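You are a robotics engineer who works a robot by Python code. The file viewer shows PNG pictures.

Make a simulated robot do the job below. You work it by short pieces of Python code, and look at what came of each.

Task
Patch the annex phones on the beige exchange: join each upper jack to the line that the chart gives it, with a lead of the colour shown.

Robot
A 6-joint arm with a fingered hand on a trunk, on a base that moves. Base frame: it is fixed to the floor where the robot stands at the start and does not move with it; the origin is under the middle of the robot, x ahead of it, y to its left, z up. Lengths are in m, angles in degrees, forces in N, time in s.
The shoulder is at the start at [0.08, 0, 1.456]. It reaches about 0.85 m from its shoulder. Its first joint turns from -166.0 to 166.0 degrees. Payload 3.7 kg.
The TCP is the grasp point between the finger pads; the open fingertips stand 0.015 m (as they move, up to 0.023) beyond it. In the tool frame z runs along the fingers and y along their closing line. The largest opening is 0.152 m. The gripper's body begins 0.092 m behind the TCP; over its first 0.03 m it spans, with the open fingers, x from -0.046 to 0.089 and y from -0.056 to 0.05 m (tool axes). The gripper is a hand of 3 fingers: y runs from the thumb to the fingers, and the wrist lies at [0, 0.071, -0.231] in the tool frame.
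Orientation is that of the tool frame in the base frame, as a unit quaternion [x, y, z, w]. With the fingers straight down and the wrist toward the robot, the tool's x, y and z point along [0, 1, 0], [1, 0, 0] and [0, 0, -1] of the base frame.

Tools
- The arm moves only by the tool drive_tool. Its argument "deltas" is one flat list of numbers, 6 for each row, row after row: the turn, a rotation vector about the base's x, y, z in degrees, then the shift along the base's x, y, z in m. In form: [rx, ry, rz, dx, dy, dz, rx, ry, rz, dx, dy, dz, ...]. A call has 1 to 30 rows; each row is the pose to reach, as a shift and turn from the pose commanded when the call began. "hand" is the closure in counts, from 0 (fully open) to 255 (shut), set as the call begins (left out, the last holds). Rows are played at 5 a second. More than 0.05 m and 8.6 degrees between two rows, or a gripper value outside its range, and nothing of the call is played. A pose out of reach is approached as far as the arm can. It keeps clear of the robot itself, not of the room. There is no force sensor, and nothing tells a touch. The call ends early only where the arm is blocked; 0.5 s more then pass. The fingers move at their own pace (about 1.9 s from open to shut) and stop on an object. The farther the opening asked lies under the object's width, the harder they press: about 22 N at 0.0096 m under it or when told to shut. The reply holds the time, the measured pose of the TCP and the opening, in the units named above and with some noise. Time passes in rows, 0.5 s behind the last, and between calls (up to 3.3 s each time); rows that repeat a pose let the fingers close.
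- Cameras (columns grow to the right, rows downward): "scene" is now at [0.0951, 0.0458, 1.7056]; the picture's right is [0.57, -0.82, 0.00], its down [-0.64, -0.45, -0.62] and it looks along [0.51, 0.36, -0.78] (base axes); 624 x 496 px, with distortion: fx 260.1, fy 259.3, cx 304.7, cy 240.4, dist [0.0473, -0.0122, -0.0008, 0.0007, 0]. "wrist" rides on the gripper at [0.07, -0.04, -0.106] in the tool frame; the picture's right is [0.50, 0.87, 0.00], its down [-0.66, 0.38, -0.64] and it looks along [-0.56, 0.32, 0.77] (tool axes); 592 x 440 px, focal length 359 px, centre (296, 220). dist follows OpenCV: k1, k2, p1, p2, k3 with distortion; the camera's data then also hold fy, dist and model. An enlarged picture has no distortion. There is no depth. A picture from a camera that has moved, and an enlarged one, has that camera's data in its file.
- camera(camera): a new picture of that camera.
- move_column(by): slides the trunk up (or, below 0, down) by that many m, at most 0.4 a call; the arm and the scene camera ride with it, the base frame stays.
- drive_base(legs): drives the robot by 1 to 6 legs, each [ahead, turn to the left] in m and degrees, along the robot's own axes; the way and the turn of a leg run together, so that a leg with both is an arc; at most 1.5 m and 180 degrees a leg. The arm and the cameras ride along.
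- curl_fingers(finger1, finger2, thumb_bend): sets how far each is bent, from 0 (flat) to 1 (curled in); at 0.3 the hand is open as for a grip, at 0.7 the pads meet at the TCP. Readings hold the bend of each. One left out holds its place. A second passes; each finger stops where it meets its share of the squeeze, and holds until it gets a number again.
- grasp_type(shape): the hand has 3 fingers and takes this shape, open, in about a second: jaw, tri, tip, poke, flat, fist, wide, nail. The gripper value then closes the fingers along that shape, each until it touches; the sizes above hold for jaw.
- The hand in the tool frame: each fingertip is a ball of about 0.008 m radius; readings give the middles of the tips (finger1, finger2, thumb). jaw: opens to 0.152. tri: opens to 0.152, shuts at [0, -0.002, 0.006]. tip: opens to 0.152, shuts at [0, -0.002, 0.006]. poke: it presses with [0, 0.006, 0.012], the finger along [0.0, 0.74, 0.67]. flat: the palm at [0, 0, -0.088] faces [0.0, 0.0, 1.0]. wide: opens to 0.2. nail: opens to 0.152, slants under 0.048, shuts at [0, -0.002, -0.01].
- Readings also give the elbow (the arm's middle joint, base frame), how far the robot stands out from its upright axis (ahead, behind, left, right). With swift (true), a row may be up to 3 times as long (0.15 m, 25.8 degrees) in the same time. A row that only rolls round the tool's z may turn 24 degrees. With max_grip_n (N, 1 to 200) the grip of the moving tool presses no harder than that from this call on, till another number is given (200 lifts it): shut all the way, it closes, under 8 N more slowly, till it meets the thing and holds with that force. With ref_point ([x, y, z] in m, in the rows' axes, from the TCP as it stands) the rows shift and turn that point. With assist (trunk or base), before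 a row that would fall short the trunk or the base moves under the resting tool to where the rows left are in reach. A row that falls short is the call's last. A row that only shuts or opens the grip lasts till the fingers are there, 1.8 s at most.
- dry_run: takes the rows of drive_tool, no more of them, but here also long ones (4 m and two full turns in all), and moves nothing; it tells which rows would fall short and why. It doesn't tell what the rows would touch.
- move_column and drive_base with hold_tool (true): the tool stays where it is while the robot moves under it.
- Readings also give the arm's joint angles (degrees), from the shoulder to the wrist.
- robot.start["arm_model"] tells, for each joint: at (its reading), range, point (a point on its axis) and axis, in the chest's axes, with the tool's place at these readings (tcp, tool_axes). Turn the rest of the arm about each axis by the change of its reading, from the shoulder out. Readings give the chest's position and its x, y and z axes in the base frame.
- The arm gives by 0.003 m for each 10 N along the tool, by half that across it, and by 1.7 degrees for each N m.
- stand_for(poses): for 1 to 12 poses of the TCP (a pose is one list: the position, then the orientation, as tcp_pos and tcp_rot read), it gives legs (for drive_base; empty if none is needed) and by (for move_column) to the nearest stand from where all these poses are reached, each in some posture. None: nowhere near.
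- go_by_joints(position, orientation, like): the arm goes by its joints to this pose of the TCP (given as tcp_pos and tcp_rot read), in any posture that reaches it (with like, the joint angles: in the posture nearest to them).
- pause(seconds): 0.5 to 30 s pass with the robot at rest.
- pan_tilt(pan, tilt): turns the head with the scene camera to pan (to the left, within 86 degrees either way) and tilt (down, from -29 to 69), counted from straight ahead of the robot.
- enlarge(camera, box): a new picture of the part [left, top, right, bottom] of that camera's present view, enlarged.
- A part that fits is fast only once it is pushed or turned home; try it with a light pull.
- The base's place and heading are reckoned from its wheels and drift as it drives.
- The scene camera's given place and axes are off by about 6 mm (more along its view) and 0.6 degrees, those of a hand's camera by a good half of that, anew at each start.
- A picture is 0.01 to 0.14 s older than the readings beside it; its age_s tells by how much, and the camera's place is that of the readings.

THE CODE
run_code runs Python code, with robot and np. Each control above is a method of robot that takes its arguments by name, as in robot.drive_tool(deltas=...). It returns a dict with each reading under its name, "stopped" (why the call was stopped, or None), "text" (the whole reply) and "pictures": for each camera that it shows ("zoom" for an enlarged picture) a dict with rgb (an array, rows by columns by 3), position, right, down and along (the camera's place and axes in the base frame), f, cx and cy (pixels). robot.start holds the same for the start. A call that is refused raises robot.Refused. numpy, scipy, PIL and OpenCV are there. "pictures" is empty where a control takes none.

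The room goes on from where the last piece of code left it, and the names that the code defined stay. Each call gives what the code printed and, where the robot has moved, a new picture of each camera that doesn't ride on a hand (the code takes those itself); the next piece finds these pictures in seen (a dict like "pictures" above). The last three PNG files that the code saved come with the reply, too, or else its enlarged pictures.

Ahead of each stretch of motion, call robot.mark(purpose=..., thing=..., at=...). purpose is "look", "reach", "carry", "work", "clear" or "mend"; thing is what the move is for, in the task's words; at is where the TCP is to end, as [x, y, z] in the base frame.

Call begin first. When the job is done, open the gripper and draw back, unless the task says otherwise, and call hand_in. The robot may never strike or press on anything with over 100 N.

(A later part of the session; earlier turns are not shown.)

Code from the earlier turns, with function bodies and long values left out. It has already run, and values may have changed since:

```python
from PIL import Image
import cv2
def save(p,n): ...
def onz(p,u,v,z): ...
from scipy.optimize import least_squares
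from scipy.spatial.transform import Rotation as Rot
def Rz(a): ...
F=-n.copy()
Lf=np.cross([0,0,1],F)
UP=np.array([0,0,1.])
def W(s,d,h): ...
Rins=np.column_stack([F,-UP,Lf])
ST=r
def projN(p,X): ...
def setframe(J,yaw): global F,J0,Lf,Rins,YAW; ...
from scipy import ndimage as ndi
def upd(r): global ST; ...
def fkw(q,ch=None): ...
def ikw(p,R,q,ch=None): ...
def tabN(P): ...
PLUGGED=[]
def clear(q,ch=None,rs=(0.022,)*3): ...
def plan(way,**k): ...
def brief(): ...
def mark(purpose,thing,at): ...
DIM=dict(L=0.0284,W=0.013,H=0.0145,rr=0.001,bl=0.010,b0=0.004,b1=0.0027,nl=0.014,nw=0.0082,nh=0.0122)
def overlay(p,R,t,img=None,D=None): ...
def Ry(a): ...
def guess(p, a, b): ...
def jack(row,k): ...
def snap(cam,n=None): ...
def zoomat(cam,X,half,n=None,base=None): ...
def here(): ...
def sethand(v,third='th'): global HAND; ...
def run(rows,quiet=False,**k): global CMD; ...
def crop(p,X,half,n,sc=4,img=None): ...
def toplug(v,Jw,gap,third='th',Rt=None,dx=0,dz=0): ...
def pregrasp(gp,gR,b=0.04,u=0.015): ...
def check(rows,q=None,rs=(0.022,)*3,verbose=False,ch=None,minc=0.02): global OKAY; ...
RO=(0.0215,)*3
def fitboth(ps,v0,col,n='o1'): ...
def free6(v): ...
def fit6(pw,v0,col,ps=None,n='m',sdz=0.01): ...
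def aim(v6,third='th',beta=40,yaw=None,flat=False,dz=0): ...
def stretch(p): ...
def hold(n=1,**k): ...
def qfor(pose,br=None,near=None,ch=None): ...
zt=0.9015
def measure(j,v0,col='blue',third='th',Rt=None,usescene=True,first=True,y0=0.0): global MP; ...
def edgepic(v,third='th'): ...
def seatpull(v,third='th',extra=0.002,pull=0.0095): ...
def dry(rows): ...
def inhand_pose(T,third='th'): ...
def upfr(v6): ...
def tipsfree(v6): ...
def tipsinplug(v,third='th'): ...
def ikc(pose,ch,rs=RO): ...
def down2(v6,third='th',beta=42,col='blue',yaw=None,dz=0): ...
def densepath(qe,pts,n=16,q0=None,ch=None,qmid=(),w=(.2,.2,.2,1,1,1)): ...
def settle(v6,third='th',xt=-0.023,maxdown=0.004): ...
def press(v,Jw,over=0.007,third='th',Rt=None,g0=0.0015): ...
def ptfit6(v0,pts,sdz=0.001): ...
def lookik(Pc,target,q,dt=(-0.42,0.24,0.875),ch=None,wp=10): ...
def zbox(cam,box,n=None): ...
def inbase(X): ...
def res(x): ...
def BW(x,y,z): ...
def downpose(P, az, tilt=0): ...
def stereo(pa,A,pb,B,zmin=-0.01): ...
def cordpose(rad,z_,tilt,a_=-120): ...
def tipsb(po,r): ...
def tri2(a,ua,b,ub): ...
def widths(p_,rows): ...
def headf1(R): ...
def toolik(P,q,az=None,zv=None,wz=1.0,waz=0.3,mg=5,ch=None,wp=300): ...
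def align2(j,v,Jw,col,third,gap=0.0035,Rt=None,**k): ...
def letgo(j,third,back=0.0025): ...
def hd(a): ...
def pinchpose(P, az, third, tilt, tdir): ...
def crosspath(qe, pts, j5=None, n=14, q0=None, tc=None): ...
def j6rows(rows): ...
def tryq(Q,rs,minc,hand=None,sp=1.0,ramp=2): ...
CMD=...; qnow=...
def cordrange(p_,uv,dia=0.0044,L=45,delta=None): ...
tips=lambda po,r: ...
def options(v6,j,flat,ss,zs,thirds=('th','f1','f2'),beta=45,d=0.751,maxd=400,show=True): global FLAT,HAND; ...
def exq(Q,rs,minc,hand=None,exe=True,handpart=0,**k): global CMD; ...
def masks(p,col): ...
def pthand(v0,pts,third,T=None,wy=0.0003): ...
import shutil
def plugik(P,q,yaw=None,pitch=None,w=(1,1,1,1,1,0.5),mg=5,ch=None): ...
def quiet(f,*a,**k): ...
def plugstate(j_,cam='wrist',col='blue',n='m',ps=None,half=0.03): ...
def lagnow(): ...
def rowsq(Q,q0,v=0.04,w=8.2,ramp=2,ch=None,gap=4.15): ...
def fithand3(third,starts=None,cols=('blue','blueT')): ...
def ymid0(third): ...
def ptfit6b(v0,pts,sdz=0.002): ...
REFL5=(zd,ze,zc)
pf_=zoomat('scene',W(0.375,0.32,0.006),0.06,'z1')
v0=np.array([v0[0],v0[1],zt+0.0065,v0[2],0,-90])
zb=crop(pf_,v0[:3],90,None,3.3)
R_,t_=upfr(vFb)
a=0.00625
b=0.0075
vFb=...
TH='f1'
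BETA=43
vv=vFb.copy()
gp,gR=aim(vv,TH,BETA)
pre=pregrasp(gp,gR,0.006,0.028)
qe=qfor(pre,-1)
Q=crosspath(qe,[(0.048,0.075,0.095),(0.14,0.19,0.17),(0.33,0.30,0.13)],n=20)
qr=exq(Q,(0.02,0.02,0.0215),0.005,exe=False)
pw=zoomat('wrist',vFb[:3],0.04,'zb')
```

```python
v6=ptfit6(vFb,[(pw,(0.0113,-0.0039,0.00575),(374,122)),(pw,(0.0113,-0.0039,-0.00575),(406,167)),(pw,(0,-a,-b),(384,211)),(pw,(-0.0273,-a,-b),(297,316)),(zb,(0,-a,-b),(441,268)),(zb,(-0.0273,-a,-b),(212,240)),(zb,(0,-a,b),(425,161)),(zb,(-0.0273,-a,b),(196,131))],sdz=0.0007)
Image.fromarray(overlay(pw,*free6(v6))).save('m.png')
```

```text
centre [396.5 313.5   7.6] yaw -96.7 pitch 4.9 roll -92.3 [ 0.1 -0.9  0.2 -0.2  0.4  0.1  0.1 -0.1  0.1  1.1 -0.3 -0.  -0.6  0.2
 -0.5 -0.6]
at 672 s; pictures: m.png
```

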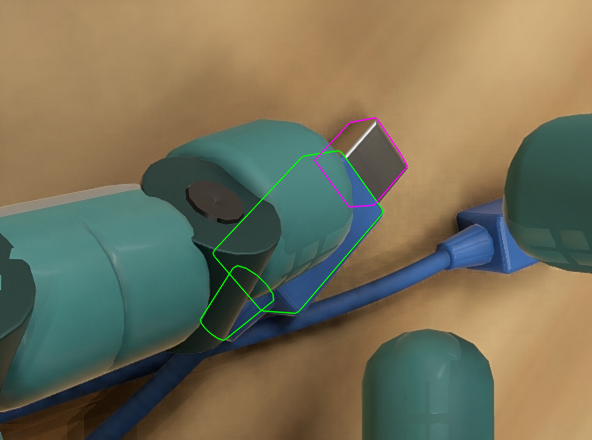

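```python
vv=v6.copy();vv[4]=0;vv[5]=-90
g1,gR=aim(vv,TH,BETA,dz=0.0055);side=Rz(vv[3])[:,1]
rows=plan([(g1,gR)],v=0.012,ramp=1.5);check(rows,rs=RO,minc=0.0);assert OKAY and dry(rows);run(rows);tipsfree(v6)
mark('carry','plug slid clear of the other cord',g1+side*0.021)
rows=[CMD]*2+plan([(g1+side*0.021,gR)],v=0.008,ramp=1.2);run(rows,hand=225);print(ST['fingertips'])
hold(2,hand=209);brief()
v6[:3]+=side*0.021;v6[4]=0;w=snap('wrist','w0');pw=zoomat('wrist',v6[:3],0.034,'zb');v6=fit6(pw,v6,'blueT',sdz=0.001);tipsfree(v6)
```

```text
OK [] rows 4 ikerr 0.0000 margin 29 (0, 4) maxstep 2 q_end [ 26.  13. 109.  -8. -82. 115.] {'table': (0.005, 'tip', 3)}
t 672.9 stop None tcp(s,d,h) [390.  312.   27.4] err(s,d,h) [-0.1 -0.7  1.3] rot err [ 0.16 -0.1  -0.08] q [ 25.8  12.8 109.3  -8.2 -82.1 114.9] chest z 1.3287 w 0.0265 r [22.  21.6 21.7] bend [0.63, 0.63, 0.63]
tips [[-4.1, 0.5, 31.5], [-24.8, -17.0, 5.5], [-24.4, 20.6, 6.8]] h [np.float64(38.1), np.float64(14.6), np.float64(14.4)]
t 675.2 stop None tcp(s,d,h) [392.8 289.4  27.9] err(s,d,h) [ 0.2 -2.5  1.8] rot err [-0.07 -0.03 -0.18] q [ 24.7  16.1 104.4  -9.  -80.6 116. ] chest z 1.3283 w 0.0167 r [16.4 16.2 16.8] bend [0.66, 0.66, 0.66]
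[[0.0143, 0.0081, 0.0065], [-0.0139, 0.0084, 0.007], [-0.0003, -0.0168, 0.0057]]
t 675.9 stop None tcp(s,d,h) [393.3 290.   25.7] err(s,d,h) [ 0.7 -1.9 -0.4] rot err [ 0.04 -0.01 -0.01] q [ 24.7  16.  104.4  -8.9 -80.5 116. ] chest z 1.3282 w 0.027 r [21.3 23.  22.2] bend [0.63, 0.62, 0.63]
centre [399.7 291.1   7.5] yaw -92.3 pitch 5.2 roll -92.7 rms 0.259
lowest body, nose mm -0.2 1.1
tips [[-4.6, -1.6, 30.4], [-25.6, -19.0, 3.9], [-22.7, 20.5, 6.2]] h [np.float64(37.0), np.float64(13.4), np.float64(13.5)]
at 676 s; pictures: scene, w0.png, zb.png, m.png
```

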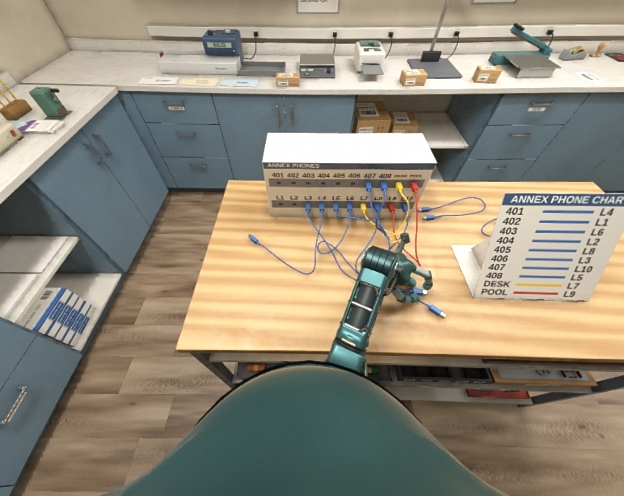

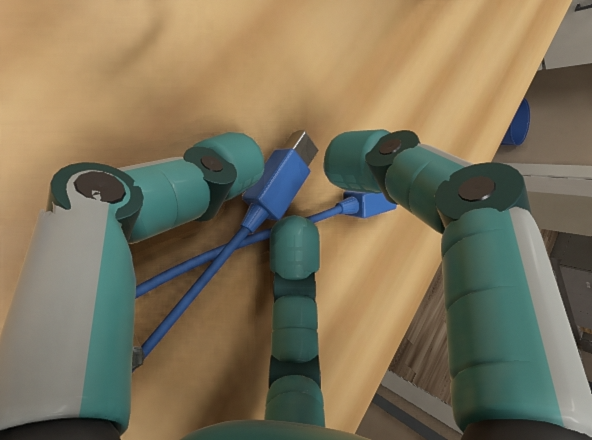

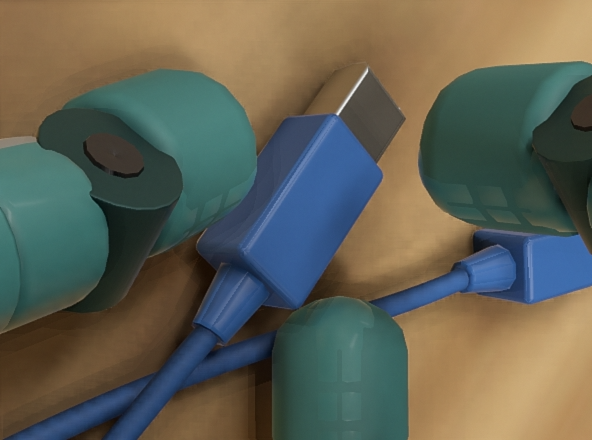

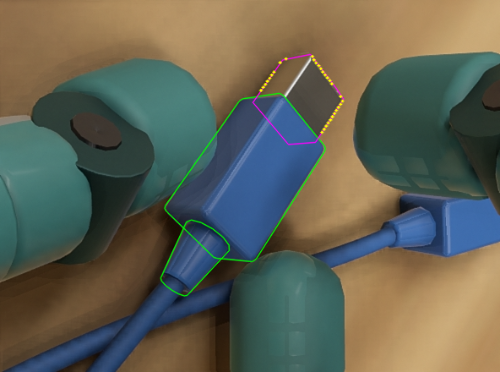

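```python
v=v6.copy();v[4]=0;v[5]=-90;v[2]=zt+0.0068
settle(v,TH,xt=-0.023,maxdown=0.0075)
vh=fithand3(TH);sethand(vh,TH);RS=tuple(float(np.hypot(*x[:2])) for x in ST['fingertips']);j=(1,6)
print([ikc(toplug(vh,jack(*j),g,TH),None) for g in (0.012,-0.021)])
pre=toplug(vh,jack(*j),0.01,TH);qe=qfor(pre,-1)
Q=densepath(qe,[(0.375,0.29,0.09),(0.31,0.21,0.18),(0.245,0.10,0.195)],n=14);qr=exq(Q,RS,0.003,exe=False,v=0.035)
```

```text
settle [ 0.7 -1.  -6.3]
tips [[-4.2, -2.6, 24.7], [-24.2, -16.3, 5.3], [-20.8, 14.6, 4.4]] h [np.float64(31.5), np.float64(12.1), np.float64(11.2)]
t 678.5 stop None tcp(s,d,h) [392.1 291.9  20.7] err(s,d,h) [-1.  -1.   0.9] rot err [ 0.04 -0.01 -0.01] q [ 24.7  15.4 103.9  -9.  -79.4 116.1] chest z 1.3283 w 0.014 r [ 0.5 14.9 13.9] bend [0.75, 0.67, 0.66]
[[-0.0003, -0.0004, -0.002], [-0.0131, 0.0072, 0.0048], [0.0, -0.0139, 0.0059]]
in hand [1.3 0.6 1.6] [3.1 1.7 0.1] rms 0.28
tips in plug frame [[-24.4, -0.3, 12.4], [-23.7, -13.4, 2.5], [-21.6, 11.4, 2.4]]
[[[23, 45, 80, 44, -105, 42]], [[22, 50, 69, 43, -100, 38]]]
OK [] rows 16 ikerr 0.0000 margin 10 (15, 4) maxstep 10 q_end [  23.   45.   79.   44. -105.   41.] {'table': (0.008, 'tip', 0), 'exch': (0.032, 'fing', 15), 'plugs': (0.014, 'fing', 15)}
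parts [16]
at 679 s; pictures: scene, o1.png
```

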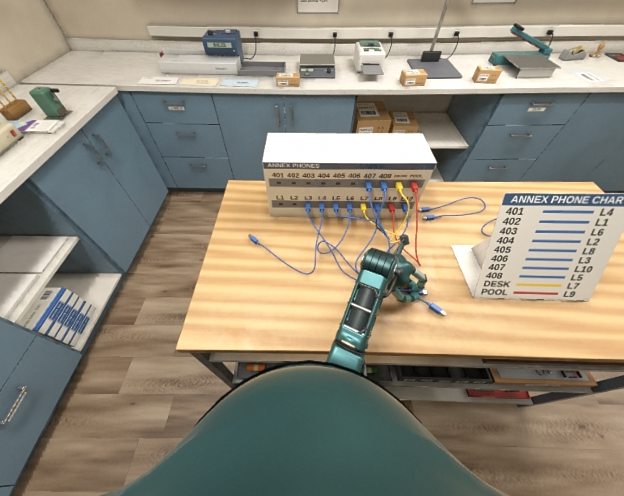

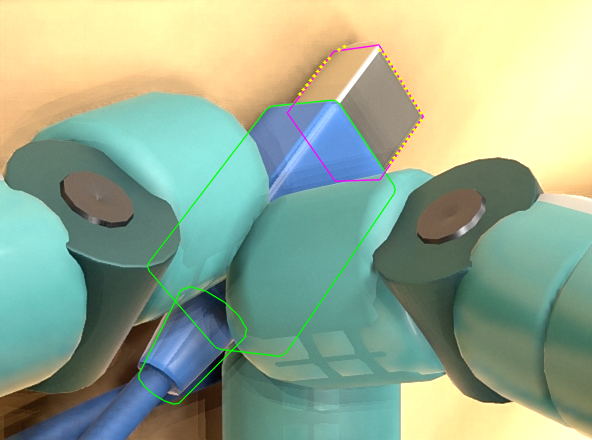

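```python
mark('carry','L3 lead to jack 406',pre[0])
exq(Q,RS,0.003,v=0.035)
USEEXC=True
v1=fithand3(TH,[vh.copy(),vh+np.array([0,0,-0.001,3,0,0])],('blue',))
vh,Jw,T=measure(j,v1,'blue',TH,usescene=False,first=False);tipsinplug(vh,TH)
```

```text
OK [] rows 16 ikerr 0.0000 margin 10 (15, 4) maxstep 10 q_end [  23.   45.   79.   44. -105.   41.] {'table': (0.008, 'tip', 0), 'exch': (0.032, 'fing', 15), 'plugs': (0.014, 'fing', 15)}
parts [16]
t 682.1 stop None tcp(s,d,h) [230.2  44.3 163.5] err(s,d,h) [ 0.3 -1.5 -0.2] rot err [-0.13  0.06  0.17] q [  23.3   45.4   79.2   43.8 -104.9   41.4] chest z 1.3283 w 0.0124 r [ 1.2 15.2 15. ] bend [0.76, 0.67, 0.66]
sync [-0.  -1.9 -0.3] [-0.1   0.09  0.15]
in hand [ 3.2 -0.2 -0.8] [ 8.5  0.  -0.3] rms 0.18
tips in plug frame [[-27.5, 0.7, 14.1], [-24.8, -12.9, 4.5], [-24.2, 13.5, 5.3]]
grid [((1, 5), 0.5, [0.3, 1.9]), ((1, 6), 0.5, [0.2, 2.0])] offset(right,nearer,up) [ 0.4 -0.2  1.8]
inhand [ 3.1  0.1 -0.4] [ 9.4 -0.6 -0.6] rms 0.17 nE [24]
tip-jack (right,gap,up) [ 1.6  7.2 -8.3] rot(F,up,left) [-0.8 -2.1  6.5]
tips in plug frame [[-27.6, 0.3, 13.6], [-24.6, -13.2, 3.9], [-24.3, 13.2, 5.0]]
at 682 s; pictures: scene, o1.png, m.png
```

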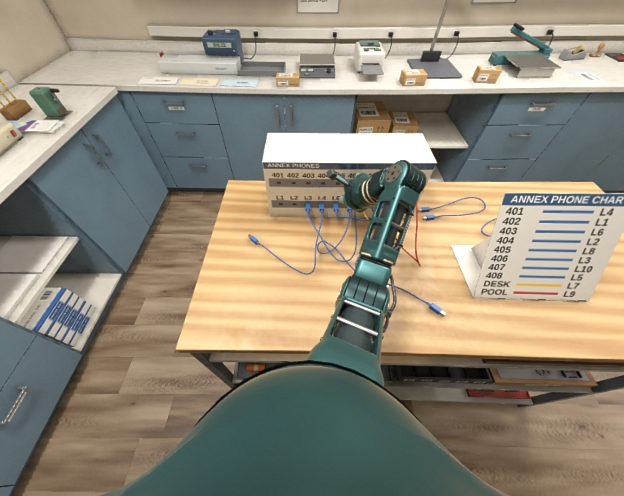

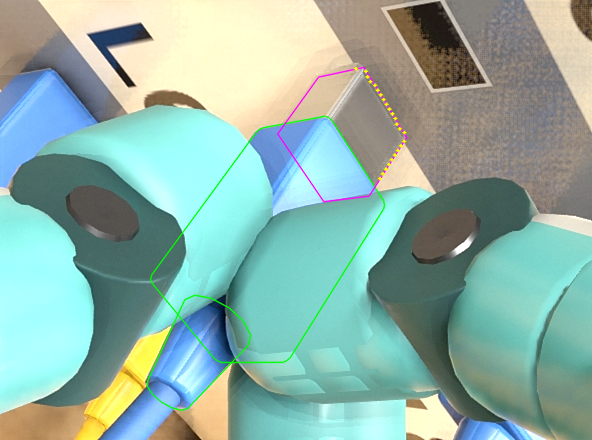

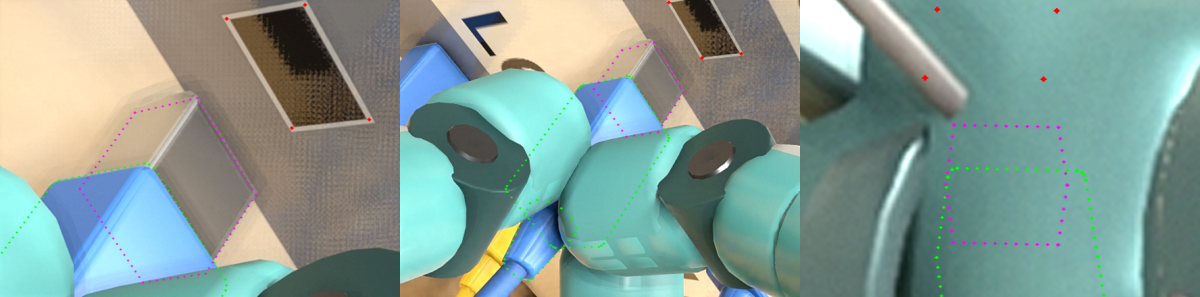

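```python
def tiperr(v,Jw,third):
    T=here();R_,t_=inhand_pose(T,third)(v);d=t_+R_[:,0]*DIM['nl']-Jw
    return np.array([-d@Lf,-d@F,d@UP])*1000,np.degrees(Rot.from_matrix(R_@Rins.T).magnitude())
def alignpress(j,vh,Jw,third,scene=False,over=0.0072):
    v,Jw,T=align2(j,vh,Jw,'blue',third,usescene=scene);shutil.copy('m.png','o1.png');e,a=tiperr(v,Jw,third)
    if abs(e[0])<2.6 and abs(e[2])<2.6 and e[1]>1 and a<2.6 and np.linalg.norm(v[:3]-vh[:3])<0.0022: press(v,Jw,over,third)
    else: print('NOT pressed',e,a)
    return v,Jw
vh,Jw=alignpress(j,vh,Jw,TH)
```

```text
OK [] rows 4 ikerr 0.0000 margin 11 (0, 4) maxstep 2 q_end [  25.   43.   81.   47. -101.   36.] {'exch': (0.028, 'tip', 2), 'plugs': (0.01, 'fing', 3)}
sync [-1.3 -1.   0.7] [ 0.18 -0.23  0.22]
grid [((1, 5), 0.49, [-1.3, 1.8]), ((1, 6), 0.29, [-1.4, 2.0])] offset(right,nearer,up) [-1.3 -0.3  1.8]
inhand [ 2.7  0.1 -0.4] [ 8.3  0.1 -0.9] rms 0.18 nE [19]
tip-jack (right,gap,up) [-0.3  2.8  1.7] rot(F,up,left) [-0.1  0.9 -1.4]
tips in plug frame [[-27.1, 0.2, 13.6], [-24.4, -13.2, 3.9], [-23.8, 13.2, 5.0]]
OK [] rows 8 ikerr 0.0000 margin 14 (0, 4) maxstep 2 q_end [ 23.  47.  73.  46. -98.  35.] {'exch': (0.003, 'tip', 7), 'plugs': (0.002, 'fing', 4)}
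t 685.0 stop None tcp(s,d,h) [229.2  23.6 168.6] err(s,d,h) [0.9 6.2 1.1] rot err [-0.12  0.45 -0.11] q [ 23.6  46.6  73.8  45.9 -98.9  35.5] chest z 1.3286 w 0.0131 r [ 2.1 14.4 14.2] bend [0.76, 0.67, 0.66]
body front (if unslipped) depth -0.3 lag [0.6 7.1 1.6] tips [[-0.0021, -0.0003, -0.0035], [-0.0128, 0.0066, 0.0051], [-0.0002, -0.0142, 0.0056]]
at 685 s; pictures: scene, o1.png, m.png
```

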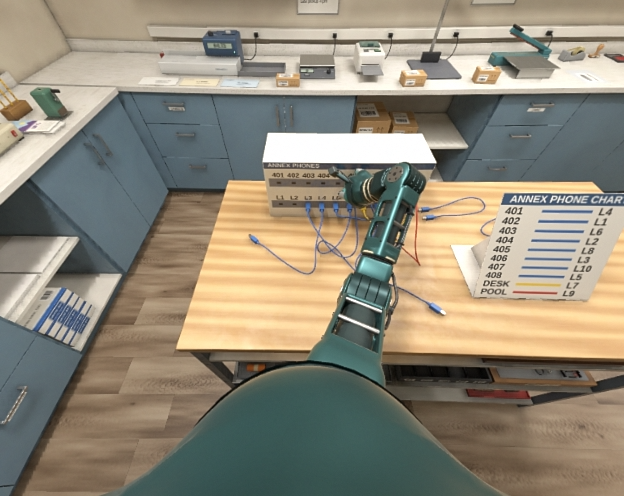

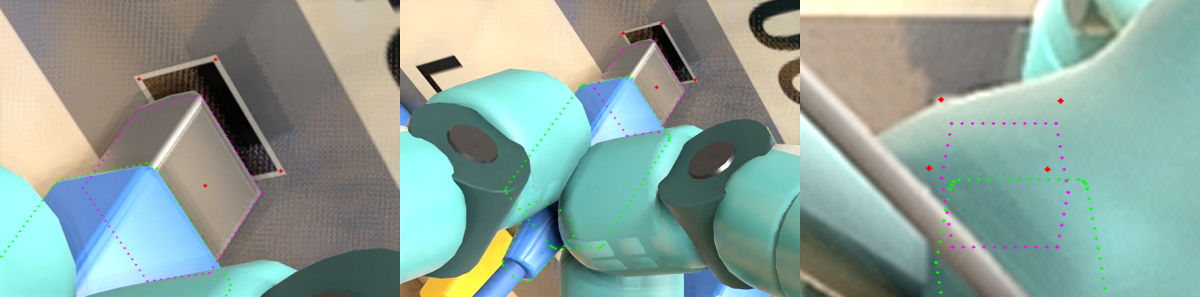

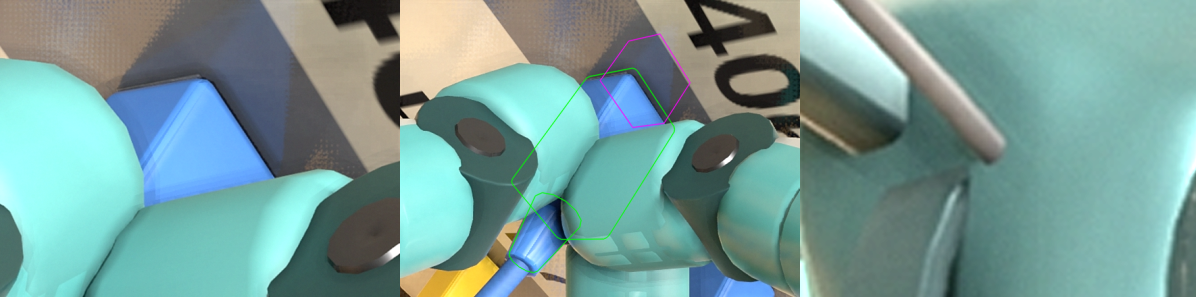

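```python
a_,la=edgepic(vh,TH);print(la);za=zoomat('wrist',Jw-F*0.001,0.011);save(stretch(za),'za.png');print(lagnow())
```

```text
[0.7 7.1 1.7]
[0.7 7.1 1.7]
at 685 s; pictures: za.png
```

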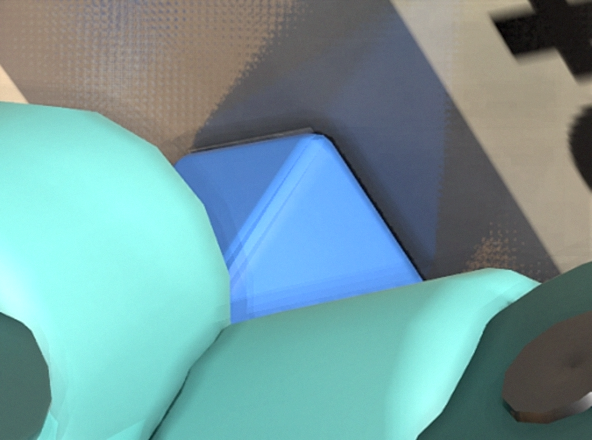

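```python
run([(CMD[0]+Lf*0.0012,CMD[1])]*2,quiet=True)
seatpull(vh,TH,extra=0,pull=0.0105)
```

```text
lags [1.7 7.1 1.8] [1.7 7.1 1.8] [ 2.2 -3.5 -0.2] [[-0.0007, -0.0009, -0.0023], [-0.0131, 0.0065, 0.0054], [-0.0002, -0.0142, 0.0056]]
at 687 s; pictures: scene, m.png
```

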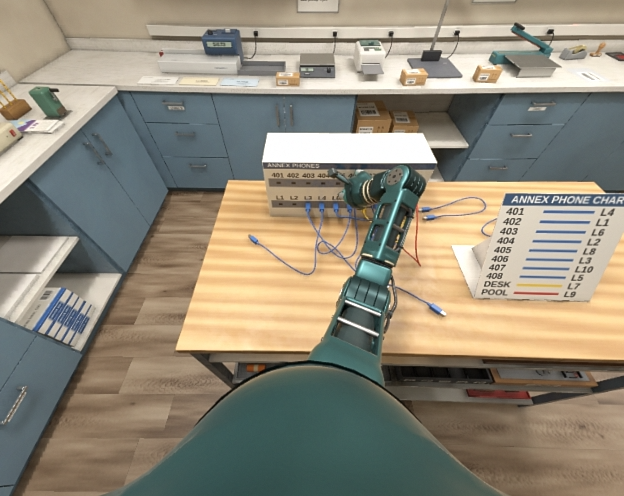

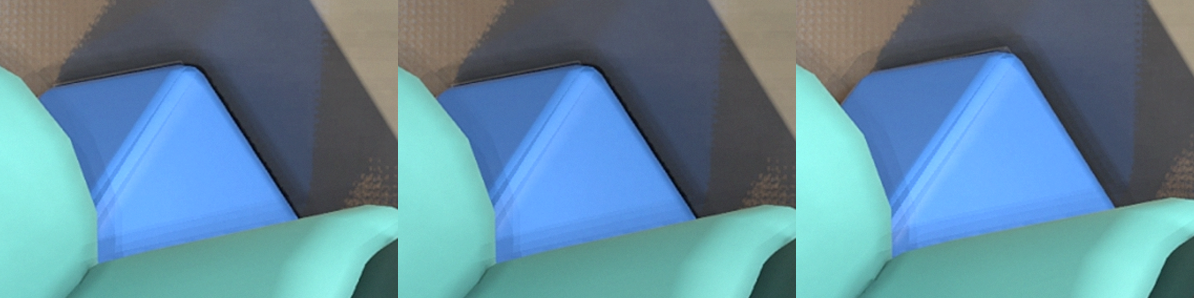

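```python
run([(CMD[0]-Lf*0.0012+F*0.003,CMD[1])],quiet=True)
k_=dict(finger1=0.69,finger2=0.642,thumb_bend=0.635);mark('clear','plug in jack 406',CMD[0]-CMD[1][:,2]*0.06);upd(robot.curl_fingers(**k_));brief();PLUGGED.append(j)
USEEXC=False
pc=zoomat('scene',W(0.42,0.34,0.006),0.06,'z1');w=snap('wrist','w0')
```

```text
t 688.7 stop None tcp(s,d,h) [227.8  26.8 166.9] err(s,d,h) [-0.6  1.9 -0.6] rot err [-0.1   0.17 -0.21] q [ 23.6  45.5  75.7  46.  -99.2  35.9] chest z 1.3275 w 0.0132 r [10.  21.  21.1] bend [0.69, 0.64, 0.63]
at 689 s; pictures: scene, z1.png, w0.png
```

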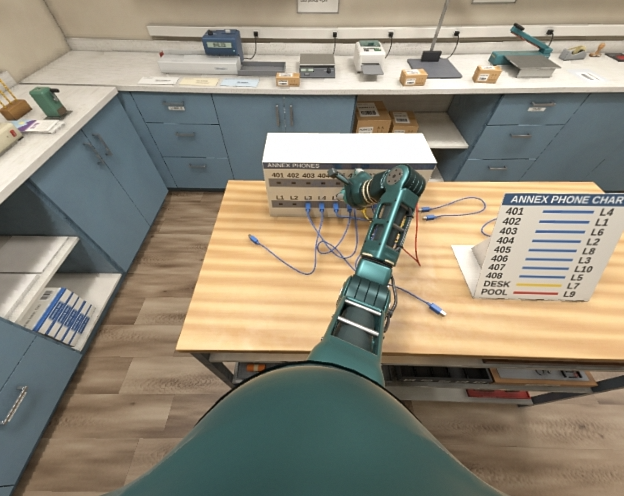

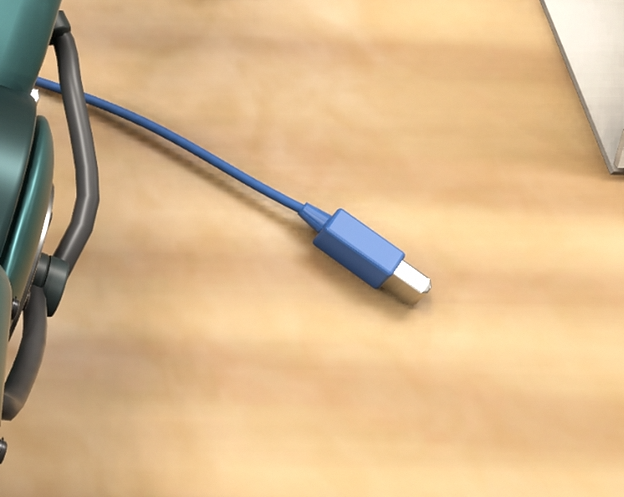

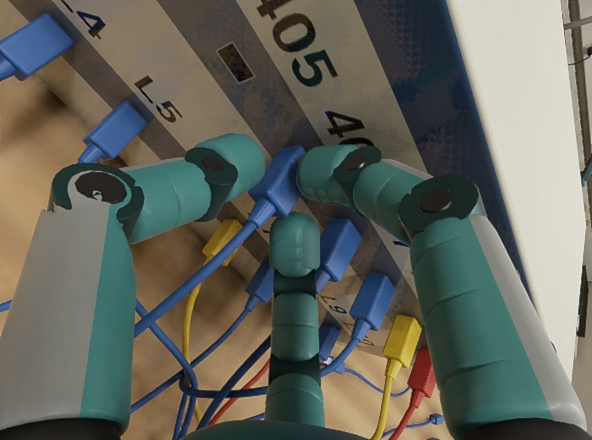

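```python
vec,vfc=fitboth([pc],guess(pc,(303,208),(424,294)),'blue','o2');vC=np.array([vec[0],vec[1],zt+0.0075,vec[2],0,0])
FLAT=False;TH='f1';BETA=43
o=options(vC,(1,5),False,(0.087,),(1.3275,),thirds=('f1',),beta=43)
gp,gR=aim(vC,TH,BETA);pre=pregrasp(gp,gR,0.006,0.014);qe=qfor(pre,-1)
q1=ikw(CMD[0]-CMD[1][:,2]*0.028,CMD[1],qnow())[0]
Q=[q1]+densepath(qe,[(0.26,0.11,0.225),(0.37,0.27,0.17)],q0=q1,n=14)
mark('reach','free plug of the L8 lead, for jack 405',gp)
qr=exq(Q,(0.0105,0.021,0.021),0.005,exe=False)
```

```text
edge [435.7 341.1] yaw -134.8 rms 0.274
flat [436.2 340.7] yaw -135.5 rms 0.361
f1 0.087 1.3275 [ 27  27  86 -30 -84 149] [-11  34  76 -52 -87  27] dsum -144 147
OK [] rows 20 ikerr 0.0000 margin 11 (1, 4) maxstep 9 q_end [ 26.  28.  88. -30. -87. 148.] {'table': (0.018, 'tip', 19), 'exch': (0.014, 'tip', 0), 'plugs': (0.0, 'tip', 0)}
parts [20]
at 689 s; pictures: o2.png
```

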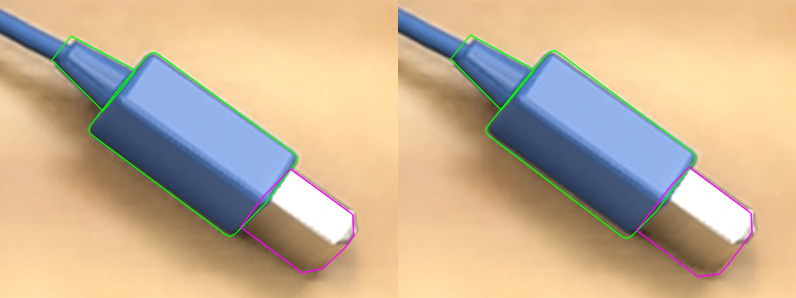

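```python
exq(Q,RO,0.0,hand=211)
v6=fit6(zoomat('wrist',vC[:3],0.035),vC,'blueT',sdz=0.001);shutil.copy('m.png','o1.png')
if np.linalg.norm(v6[:2]-vC[:2])<0.004: v6=down2(v6,TH,BETA,'blueT')
zs=zoomat('scene',jack(0,4)-F*0.014,0.03);Image.fromarray(np.hstack([crop(zs,jack(0,k_)-F*0.016,40,None,5)['rgb'] for k_ in (3,4,5)])).save('zc.png')
```

```text
OK [] rows 20 ikerr 0.0000 margin 11 (1, 4) maxstep 9 q_end [ 26.  28.  88. -30. -87. 148.] {'table': (0.018, 'tip', 19), 'exch': (0.008, 'tip', 0), 'plugs': (0.001, 'tip', 0)}
parts [20]
t 693.1 stop None tcp(s,d,h) [428.1 335.8  38.7] err(s,d,h) [ 0.1  2.4 -0. ] rot err [ 0.28  0.1  -0.31] q [ 26.5  27.7  88.1 -29.8 -87.5 147.8] chest z 1.3275 w 0.0254 r [22.  21.6 21.1] bend [0.63, 0.63, 0.63]
sync [-1.1  4.  -1.1] [ 0.35  0.17 -0.19]
centre [434.4 342.7   6.8] yaw -134.1 pitch 0.5 roll -0.2 rms 0.233
lowest body, nose mm -0.9 0.8
OK [] rows 3 ikerr 0.0000 margin 24 (2, 5) maxstep 2 q_end [ 27.  26.  87. -30. -84. 148.] {'table': (-0.0, 'tip', 2)}
t 694.0 stop None tcp(s,d,h) [432.7 334.5  22.2] err(s,d,h) [ 2.9 -3.6  1.6] rot err [-0.09 -0.32 -0.05] q [ 26.9  26.5  86.  -29.7 -83.6 148.6] chest z 1.3275 w 0.0254 r [22.  21.6 21.1] bend [0.63, 0.63, 0.63]
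centre [436.  340.9   8.2] yaw -134.5 pitch 1.3 roll 0.3 rms 0.195
lowest body, nose mm 0.4 1.9
tips [[-0.7, 0.6, 25.2], [-22.2, -17.4, 1.1], [-23.0, 20.0, 1.9]] h [np.float64(33.1), np.float64(9.4), np.float64(10.5)]
at 694 s; pictures: scene, o1.png, m.png, zc.png
```

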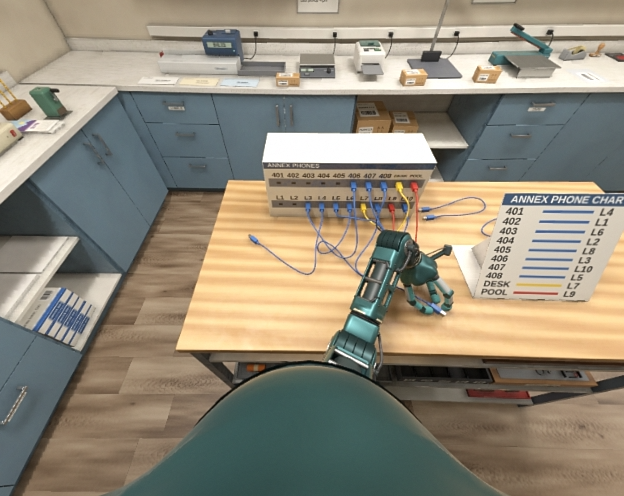

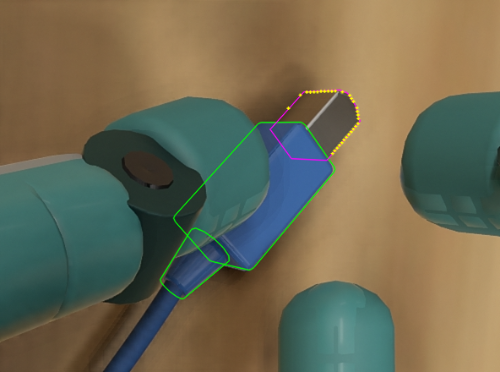

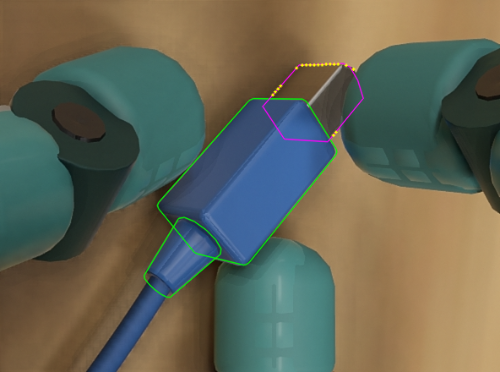

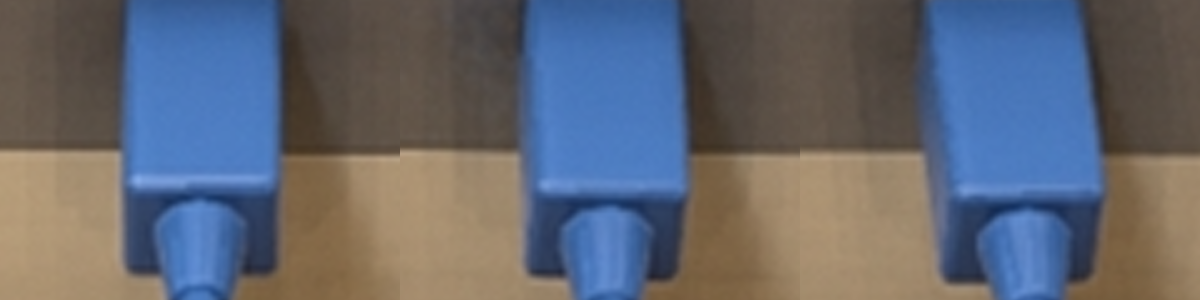

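```python
def edges(im):
    g=im.astype(float);b=(g[...,2]-g[...,0])/(g[...,2]+g[...,0]+1);b=ndi.gaussian_filter(b,1.5);L=ndi.gaussian_filter(g.sum(2),1.5)
    def cross(v,th,up=True):
        i=np.where((v[:-1]<th)&(v[1:]>=th))[0] if up else np.where((v[:-1]>=th)&(v[1:]<th))[0];i=i[0] if up else i[-1];return i+(th-v[i])/(v[i+1]-v[i])
    strip=cross(L[120:260,30:70].mean(1),(L[140,30:70].mean()+L[240,30:70].mean())/2)+120
    front=cross(b[:100,215:295].mean(1),0.15);row=b[60:90].mean(0);fl,fr=cross(row,0.15),cross(row,0.15,False)
    row=b[265:295].mean(0);rl,rr=cross(row,0.15),cross(row,0.15,False)
    bot=cross(b[270:345,int(rr)-22:int(rr)-10].mean(1),0.1,False)+270
    return np.round([front-strip,bot-strip,(fl+fr)/2,(rl+rr)/2-(fl+fr)/2],1)
new=[crop(zs,jack(0,k_)-F*0.016,50,None,5) for k_ in (5,4,3)]
for nm,a_,b_ in zip(('L5','L4','L3'),REFL5,new):
    try: print(nm,edges(a_['rgb']),edges(b_['rgb']))
    except Exception as e: print(nm,e)
Image.fromarray(np.vstack([np.hstack([x['rgb'][:,100:400] for x in REFL5]),np.hstack([x['rgb'][:,100:400] for x in new])])).save('zc.png')
```

```text
L5 [-167.5  125.2  253.2   10.2] [-167.9  125.6  254.3   11.8]
L4 [-168.   126.2  252.3   -0.4] [-167.9  126.4  252.2   -0.7]
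L3 [-137.3  152.4  251.   -40.6] [-169.5  120.2  252.    -2.3]
at 694 s; pictures: zc.png
```

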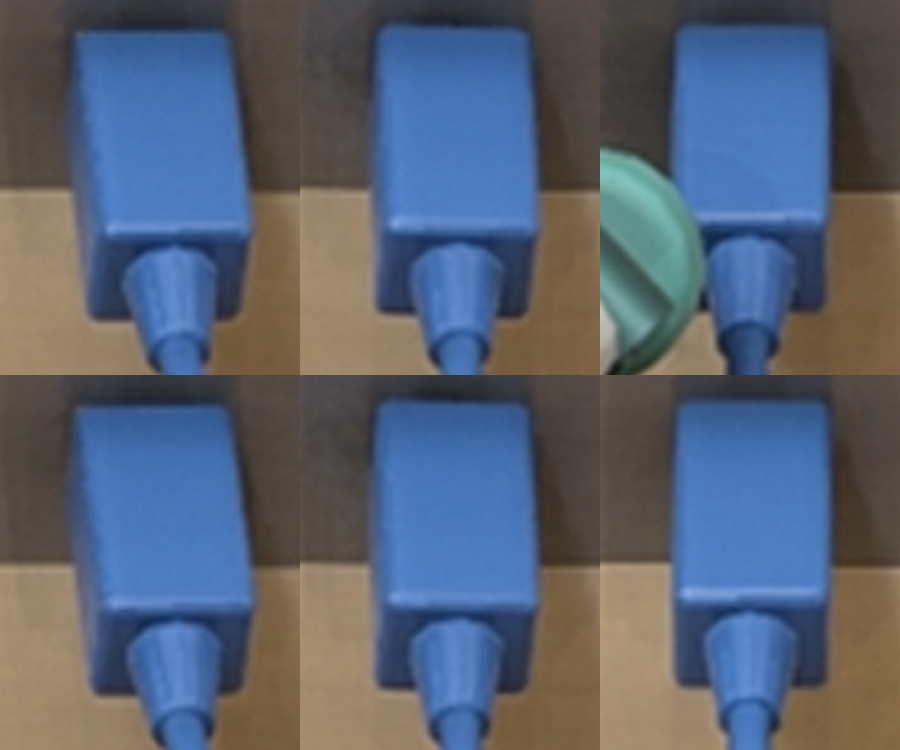

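```python
COL={(0,7):'yellow',(1,9):'yellow',(0,9):'red',(1,10):'red'}
def seatfit(j_,nshots=3,ret=False):
    col=COL.get(j_,'blue');C=jack(*j_)-F*0.014;ims=[]
    for _ in range(nshots):
        z=zoomat('scene',C,0.02);ppm=z['f']/((C-z['position'])@z['along']);c=crop(z,C,0.022*ppm,None,220/(0.022*ppm));ims.append(c['rgb'].astype(float))
    g=np.mean(ims,0);R_,G_,B_=g[...,0],g[...,1],g[...,2]
    idx={'blue':(B_-R_)/(B_+R_+1),'red':(R_-G_)/(R_+G_+1),'yellow':(G_-B_)/(G_+B_+1)}[col];idx=ndi.gaussian_filter(idx,1.5)
    a,b,L=0.00625,0.0075,0.0273
    def pose(x): return Rz(YAW+x[2])@Ry(x[3]),jack(*j_)-Lf*x[0]+UP*x[1]
    right=tabN(C)[0]>tabN(np.array(c['position']))[0];sg=1 if right else -1
    # silhouette edges: front top, far side top, near side bottom, rear bottom (outer parts)
    E=[([(0,y,a) for y in np.linspace(-0.005,0.005,7)],(1,0,0)),([(x,-sg*b,a) for x in np.linspace(-0.024,-0.003,9)],(0,-sg,0)),([(x,sg*b,-a) for x in np.linspace(-0.024,-0.006,8)],(0,sg,0)),([(-L,y,-a) for y in (-0.0062,-0.0055,0.0055,0.0062)],(-1,0,0))]
    x=np.zeros(4);U=None
    for it,sr in enumerate((22,10,7)):
        Rr,t=pose(x);obs=[]
        for pts,n in E:
            P=np.array(pts);uv=projN(c,t+P@Rr.T);d=uv[-1]-uv[0];nn=np.array([-d[1],d[0]])/np.linalg.norm(d)
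            if nn@(uv.mean(0)-projN(c,t-Rr[:,0]*L/2))<0: nn=-nn
            for X,u in zip(P,uv):
                s=np.arange(-sr,sr+.01,0.25);Pp=u+s[:,None]*nn;v=ndi.map_coordinates(idx,[Pp[:,1],Pp[:,0]],order=1);dv=-np.gradient(ndi.gaussian_filter1d(v,6))
                if v[0]-v[-1]<0.12: continue
                wv=np.clip(dv-0.5*dv.max(),0,None);obs.append((X,u+nn*(s@wv/wv.sum()),nn))
        def res(x):
            Rr,t=pose(x);return np.array([(projN(c,t+Rr@X)-u)@nn for X,u,nn in obs])
        s=least_squares(res,x,x_scale=[1e-3,1e-3,1,1],loss='soft_l1');x=s.x
    print(j_,col,'side %.1f up %.1f yaw %.1f pitch %.1f'%(x[0]*1e3,x[1]*1e3,x[2],x[3]),'n',len(obs),'rms %.1f'%np.sqrt(np.mean(s.fun**2)))
    im=g.astype(np.uint8).copy()
    for X,u,nn in obs: cv2.circle(im,(int(u[0]),int(u[1])),1,(255,255,255),-1)
    return x,im[:,70:370]
def seatall(js,n='zc'):
    o={j_:seatfit(j_) for j_ in js};ims=[v[1][:328] for v in o.values()]
    while len(ims)%5: ims.append(ims[0]*0)
    Image.fromarray(np.vstack([np.hstack(ims[i:i+5]) for i in range(0,len(ims),5)])).save(n+'.png');return {k:v[0] for k,v in o.items()}
SEAT0=seatall(sorted(set(PLUGGED)))
```

```text
(0, 3) blue side 0.2 up -0.0 yaw 0.7 pitch 3.5 n 28 rms 0.8
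(0, 4) blue side 0.5 up -0.0 yaw 0.1 pitch 2.4 n 28 rms 0.6
(0, 5) blue side 0.5 up -0.4 yaw 2.5 pitch 2.2 n 28 rms 0.8
(0, 6) blue side 0.3 up -0.0 yaw 0.7 pitch 2.0 n 28 rms 1.1
(0, 7) yellow side 0.6 up 0.3 yaw 0.9 pitch -0.0 n 28 rms 1.4
(0, 8) blue side -0.2 up 0.0 yaw 1.5 pitch 2.1 n 24 rms 1.4
(0, 9) red side 0.6 up -0.3 yaw 2.0 pitch 0.3 n 26 rms 1.8
(0, 10) blue side 0.2 up -0.2 yaw -1.1 pitch 1.4 n 25 rms 1.7
(1, 6) blue side 0.3 up -0.5 yaw -0.0 pitch 0.7 n 28 rms 0.8
(1, 7) blue side 0.1 up -0.4 yaw 0.6 pitch 0.4 n 28 rms 1.4
(1, 8) blue side 0.2 up -0.4 yaw -0.4 pitch 0.9 n 27 rms 1.4
(1, 9) yellow side 0.2 up 0.1 yaw 0.4 pitch -0.6 n 26 rms 0.9
(1, 10) red side -0.0 up -0.4 yaw 0.4 pitch -1.0 n 26 rms 1.6
at 694 s; pictures: zc.png
```

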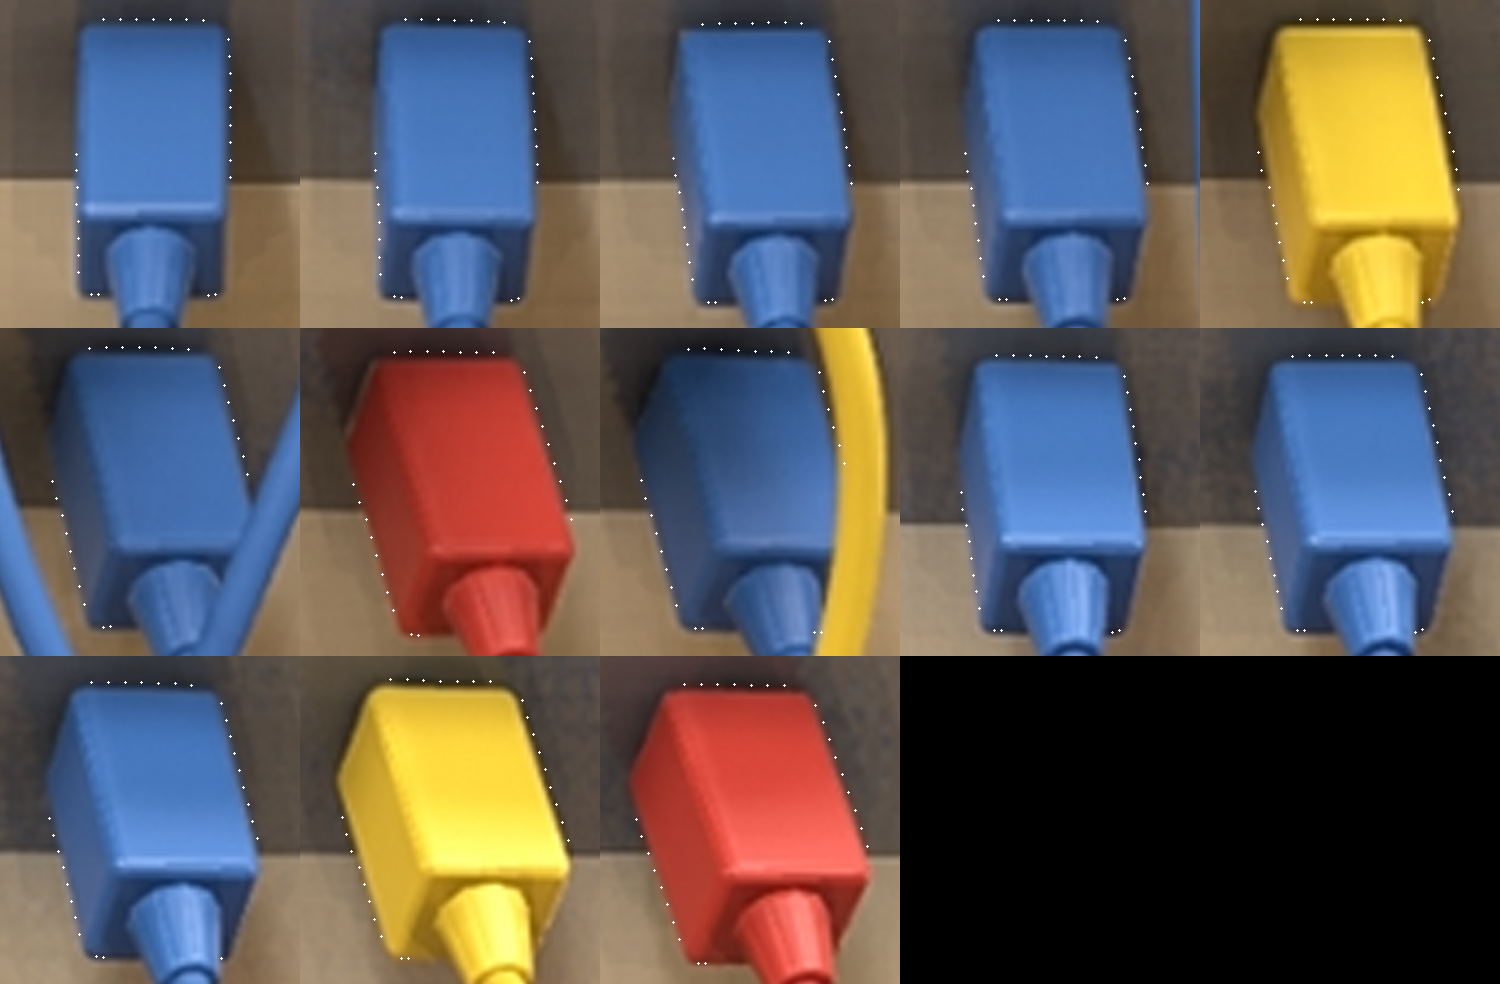

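```python
v=v6.copy();v[4]=0;v[5]=0;v[2]=zt+0.0068
settle(v,TH,xt=-0.0235,maxdown=0.0045)
vh=fithand3(TH);sethand(vh,TH);RS=tuple(float(np.hypot(*x[:2])) for x in ST['fingertips']);j=(1,5)
print([ikc(toplug(vh,jack(*j),g,TH),None) for g in (0.012,-0.021)])
pre=toplug(vh,jack(*j),0.012,TH);qe=qfor(pre,-1)
Q=densepath(qe,[(0.41,0.32,0.10),(0.31,0.235,0.21),(0.20,0.12,0.22)],n=16);qr=exq(Q,RS,0.003,exe=False,v=0.036)
for q in qr[::2]:
    p_,R_,ps=fkw(q);print(q.round(0),tabN(p_).round(3),'wrist',tabN(ps[4]).round(2),'cam',tabN(p_+R_@np.array([0.08,-0.045,-0.11])).round(2))
```

```text
settle [-1.  -1.3 -3.9]
tips [[-12.9, -0.2, 16.0], [-23.5, -12.9, 1.9], [-23.2, 13.9, 0.4]] h [np.float64(22.8), np.float64(8.7), np.float64(7.2)]
t 696.7 stop None tcp(s,d,h) [429.8 336.5  19.2] err(s,d,h) [ 1.6 -1.9  2.5] rot err [-0.4  -0.26 -0.18] q [ 26.6  26.1  85.9 -30.  -83.2 149. ] chest z 1.3275 w 0.0168 r [ 3.6 12.9 14.6] bend [0.74, 0.68, 0.66]
[[0.0032, 0.0016, -0.0006], [-0.0112, 0.0063, 0.0046], [0.0002, -0.0146, 0.0057]]
in hand [0.8 0.9 2.2] [-2.5  0.6  0.5] rms 0.20
tips in plug frame [[-19.0, -0.6, 13.9], [-22.1, -11.9, 3.1], [-21.5, 11.9, 1.7]]
[[[-11, 36, 71, -55, -88, 32]], [[-11, 43, 58, -55, -84, 37]]]
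OK [] rows 22 ikerr 0.0000 margin 25 (0, 5) maxstep 7 q_end [-11.  36.  71. -55. -88.  32.] {'table': (0.003, 'tip', 0), 'exch': (0.029, 'fing', 21), 'plugs': (0.032, 'tip', 20)}
parts [22]
[ 26.  25.  87. -30. -84. 147.] [0.428 0.338 0.021] wrist [0.28 0.28 0.2 ] cam [0.44 0.25 0.13]
[ 23.  22.  95. -33. -85. 134.] [0.423 0.333 0.055] wrist [0.24 0.29 0.21] cam [0.41 0.23 0.15]
[ 18.  20. 103. -37. -86. 120.] [0.41  0.32  0.099] wrist [0.21 0.3  0.23] cam [0.36 0.21 0.18]
[ 11.  18. 111. -40. -86. 108.] [0.379 0.293 0.154] wrist [0.16 0.31 0.25] cam [0.3  0.19 0.22]
[  4.  19. 115. -42. -86.  97.] [0.336 0.257 0.196] wrist [0.11 0.31 0.27] cam [0.23 0.17 0.24]
[ -2.  20. 112. -44. -87.  86.] [0.29  0.216 0.214] wrist [0.07 0.3  0.27] cam [0.17 0.15 0.23]
[ -8.  23. 106. -46. -87.  75.] [0.243 0.171 0.218] wrist [0.03 0.28 0.26] cam [0.11 0.12 0.21]
[-11.  27.  98. -48. -87.  64.] [0.205 0.127 0.22 ] wrist [0.01 0.26 0.26] cam [0.07 0.1  0.18]
[-12.  30.  90. -51. -88.  52.] [0.187 0.093 0.212] wrist [-0.01  0.23  0.25] cam [0.06 0.09 0.15]
[-12.  33.  81. -53. -88.  42.] [0.175 0.067 0.186] wrist [-0.01  0.21  0.23] cam [0.06 0.09 0.11]
[-12.  35.  72. -54. -88.  33.] [0.172 0.049 0.157] wrist [-0.01  0.2   0.21] cam [0.06 0.09 0.08]
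at 697 s; pictures: scene, o1.png
```

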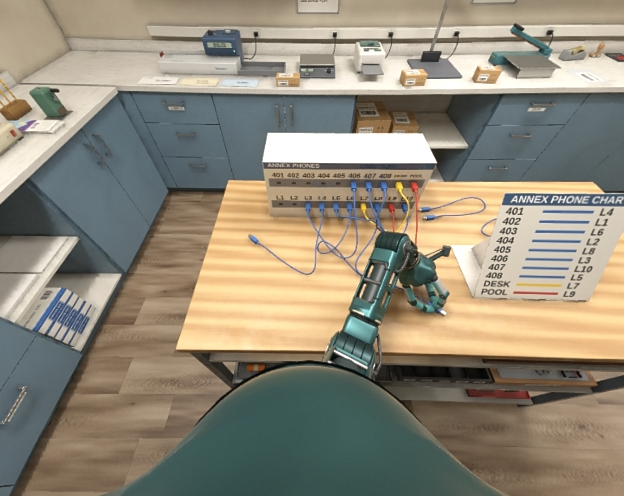

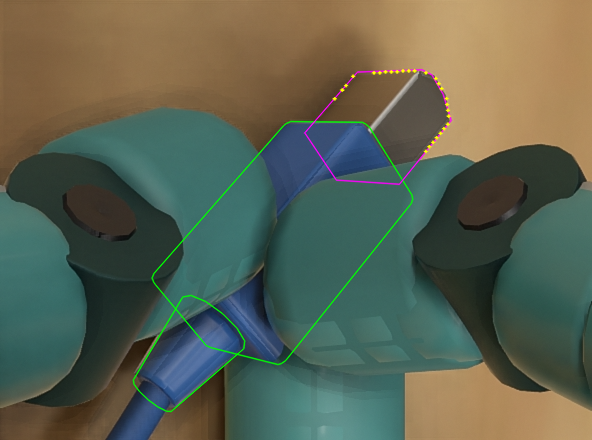

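```python
print(clear(qfor(toplug(vh,jack(*j),-0.0133,TH),-1),None,RS))
mark('carry','L8 lead to jack 405',pre[0])
exq(Q,RS,0.002,v=0.036)
USEEXC=True
v1=fithand3(TH,[vh.copy(),vh+np.array([0,0,-0.001,-3,0,0])],('blue',));shutil.copy('o1.png','o2.png')
v2,Jw,T=measure(j,v1,'blue',TH,usescene=True,first=False);tipsinplug(v2,TH);print(tiperr(v2,Jw,TH))
if np.linalg.norm(v2[:3]-v1[:3])<0.002 and np.abs(v2[3:]-v1[3:]).max()<2.5 and np.linalg.norm(Jw-jack(*j))<0.005: vh,Jw=alignpress(j,v2,Jw,TH,scene=True)
```

```text
{'table': (0.063, 'cam'), 'exch': (0.004, 'fing'), 'chart': (0.392, 'fing'), 'plugs': (0.02, 'cam')}
OK [] rows 22 ikerr 0.0000 margin 25 (0, 5) maxstep 7 q_end [-11.  36.  71. -55. -88.  32.] {'table': (0.003, 'tip', 0), 'exch': (0.029, 'fing', 21), 'plugs': (0.032, 'tip', 20)}
parts [22]
t 701.6 stop None tcp(s,d,h) [176.1  44.9 154.6] err(s,d,h) [ 3.5 -1.4  1.6] rot err [-0.04  0.13  0.08] q [-11.1  35.8  71.1 -54.4 -88.1  31.8] chest z 1.3275 w 0.017 r [ 4.3 13.5 15.1] bend [0.73, 0.68, 0.65]
sync [ 2.9 -1.4  0.4] [-0.08  0.14  0.01]
in hand [ 2.3 -1.  -1.6] [-1.5  1.2 -1.3] rms 0.33
tips in plug frame [[-19.7, 0.9, 17.9], [-23.4, -11.2, 7.1], [-23.5, 14.0, 5.8]]
grid [((1, 4), 0.5, [-0.1, 0.4]), ((1, 5), 0.48, [0.2, 0.8])] offset(right,nearer,up) [-0.2  0.3  0.5]
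inhand [ 2.  -0.8 -1.2] [-1.6  1.2 -2. ] rms 0.31 nE [33, 4]
tip-jack (right,gap,up) [7.1 9.1 1.3] rot(F,up,left) [-2.5 -0.9  0.7]
tips in plug frame [[-19.4, 0.5, 17.5], [-23.1, -11.5, 6.5], [-23.2, 13.7, 5.6]]
(array([7.0708, 9.0867, 1.2526]), np.float64(2.799457474251525))
OK [] rows 4 ikerr 0.0000 margin 27 (0, 4) maxstep 1 q_end [-11.  36.  71. -52. -88.  32.] {'table': (0.063, 'cam', 0), 'exch': (0.023, 'fing', 2), 'plugs': (0.029, 'tip', 0)}
sync [-0.8 -0.7 -0.4] [ 0.22 -0.28 -0.01]
grid [((1, 3), 0.25, [-1.0, 0.4]), ((1, 4), 0.5, [-1.2, 0.6]), ((1, 5), 0.33, [-1.1, 0.9])] offset(right,nearer,up) [-0.9 -0.2  0.9]
inhand [0.8 0.1 0.7] [ 1.7  0.8 -1.3] rms 0.23 nE [15, 15]
tip-jack (right,gap,up) [ 0.1  4.7 -1.5] rot(F,up,left) [ 0.9 -3.4 -0.6]
tips in plug frame [[-20.7, -0.4, 15.8], [-21.9, -12.3, 4.8], [-22.2, 12.5, 4.5]]
NOT pressed [ 0.1093  4.675  -1.4517] 3.518738557904861
at 703 s; pictures: scene, o2.png, m.png, o1.png
```

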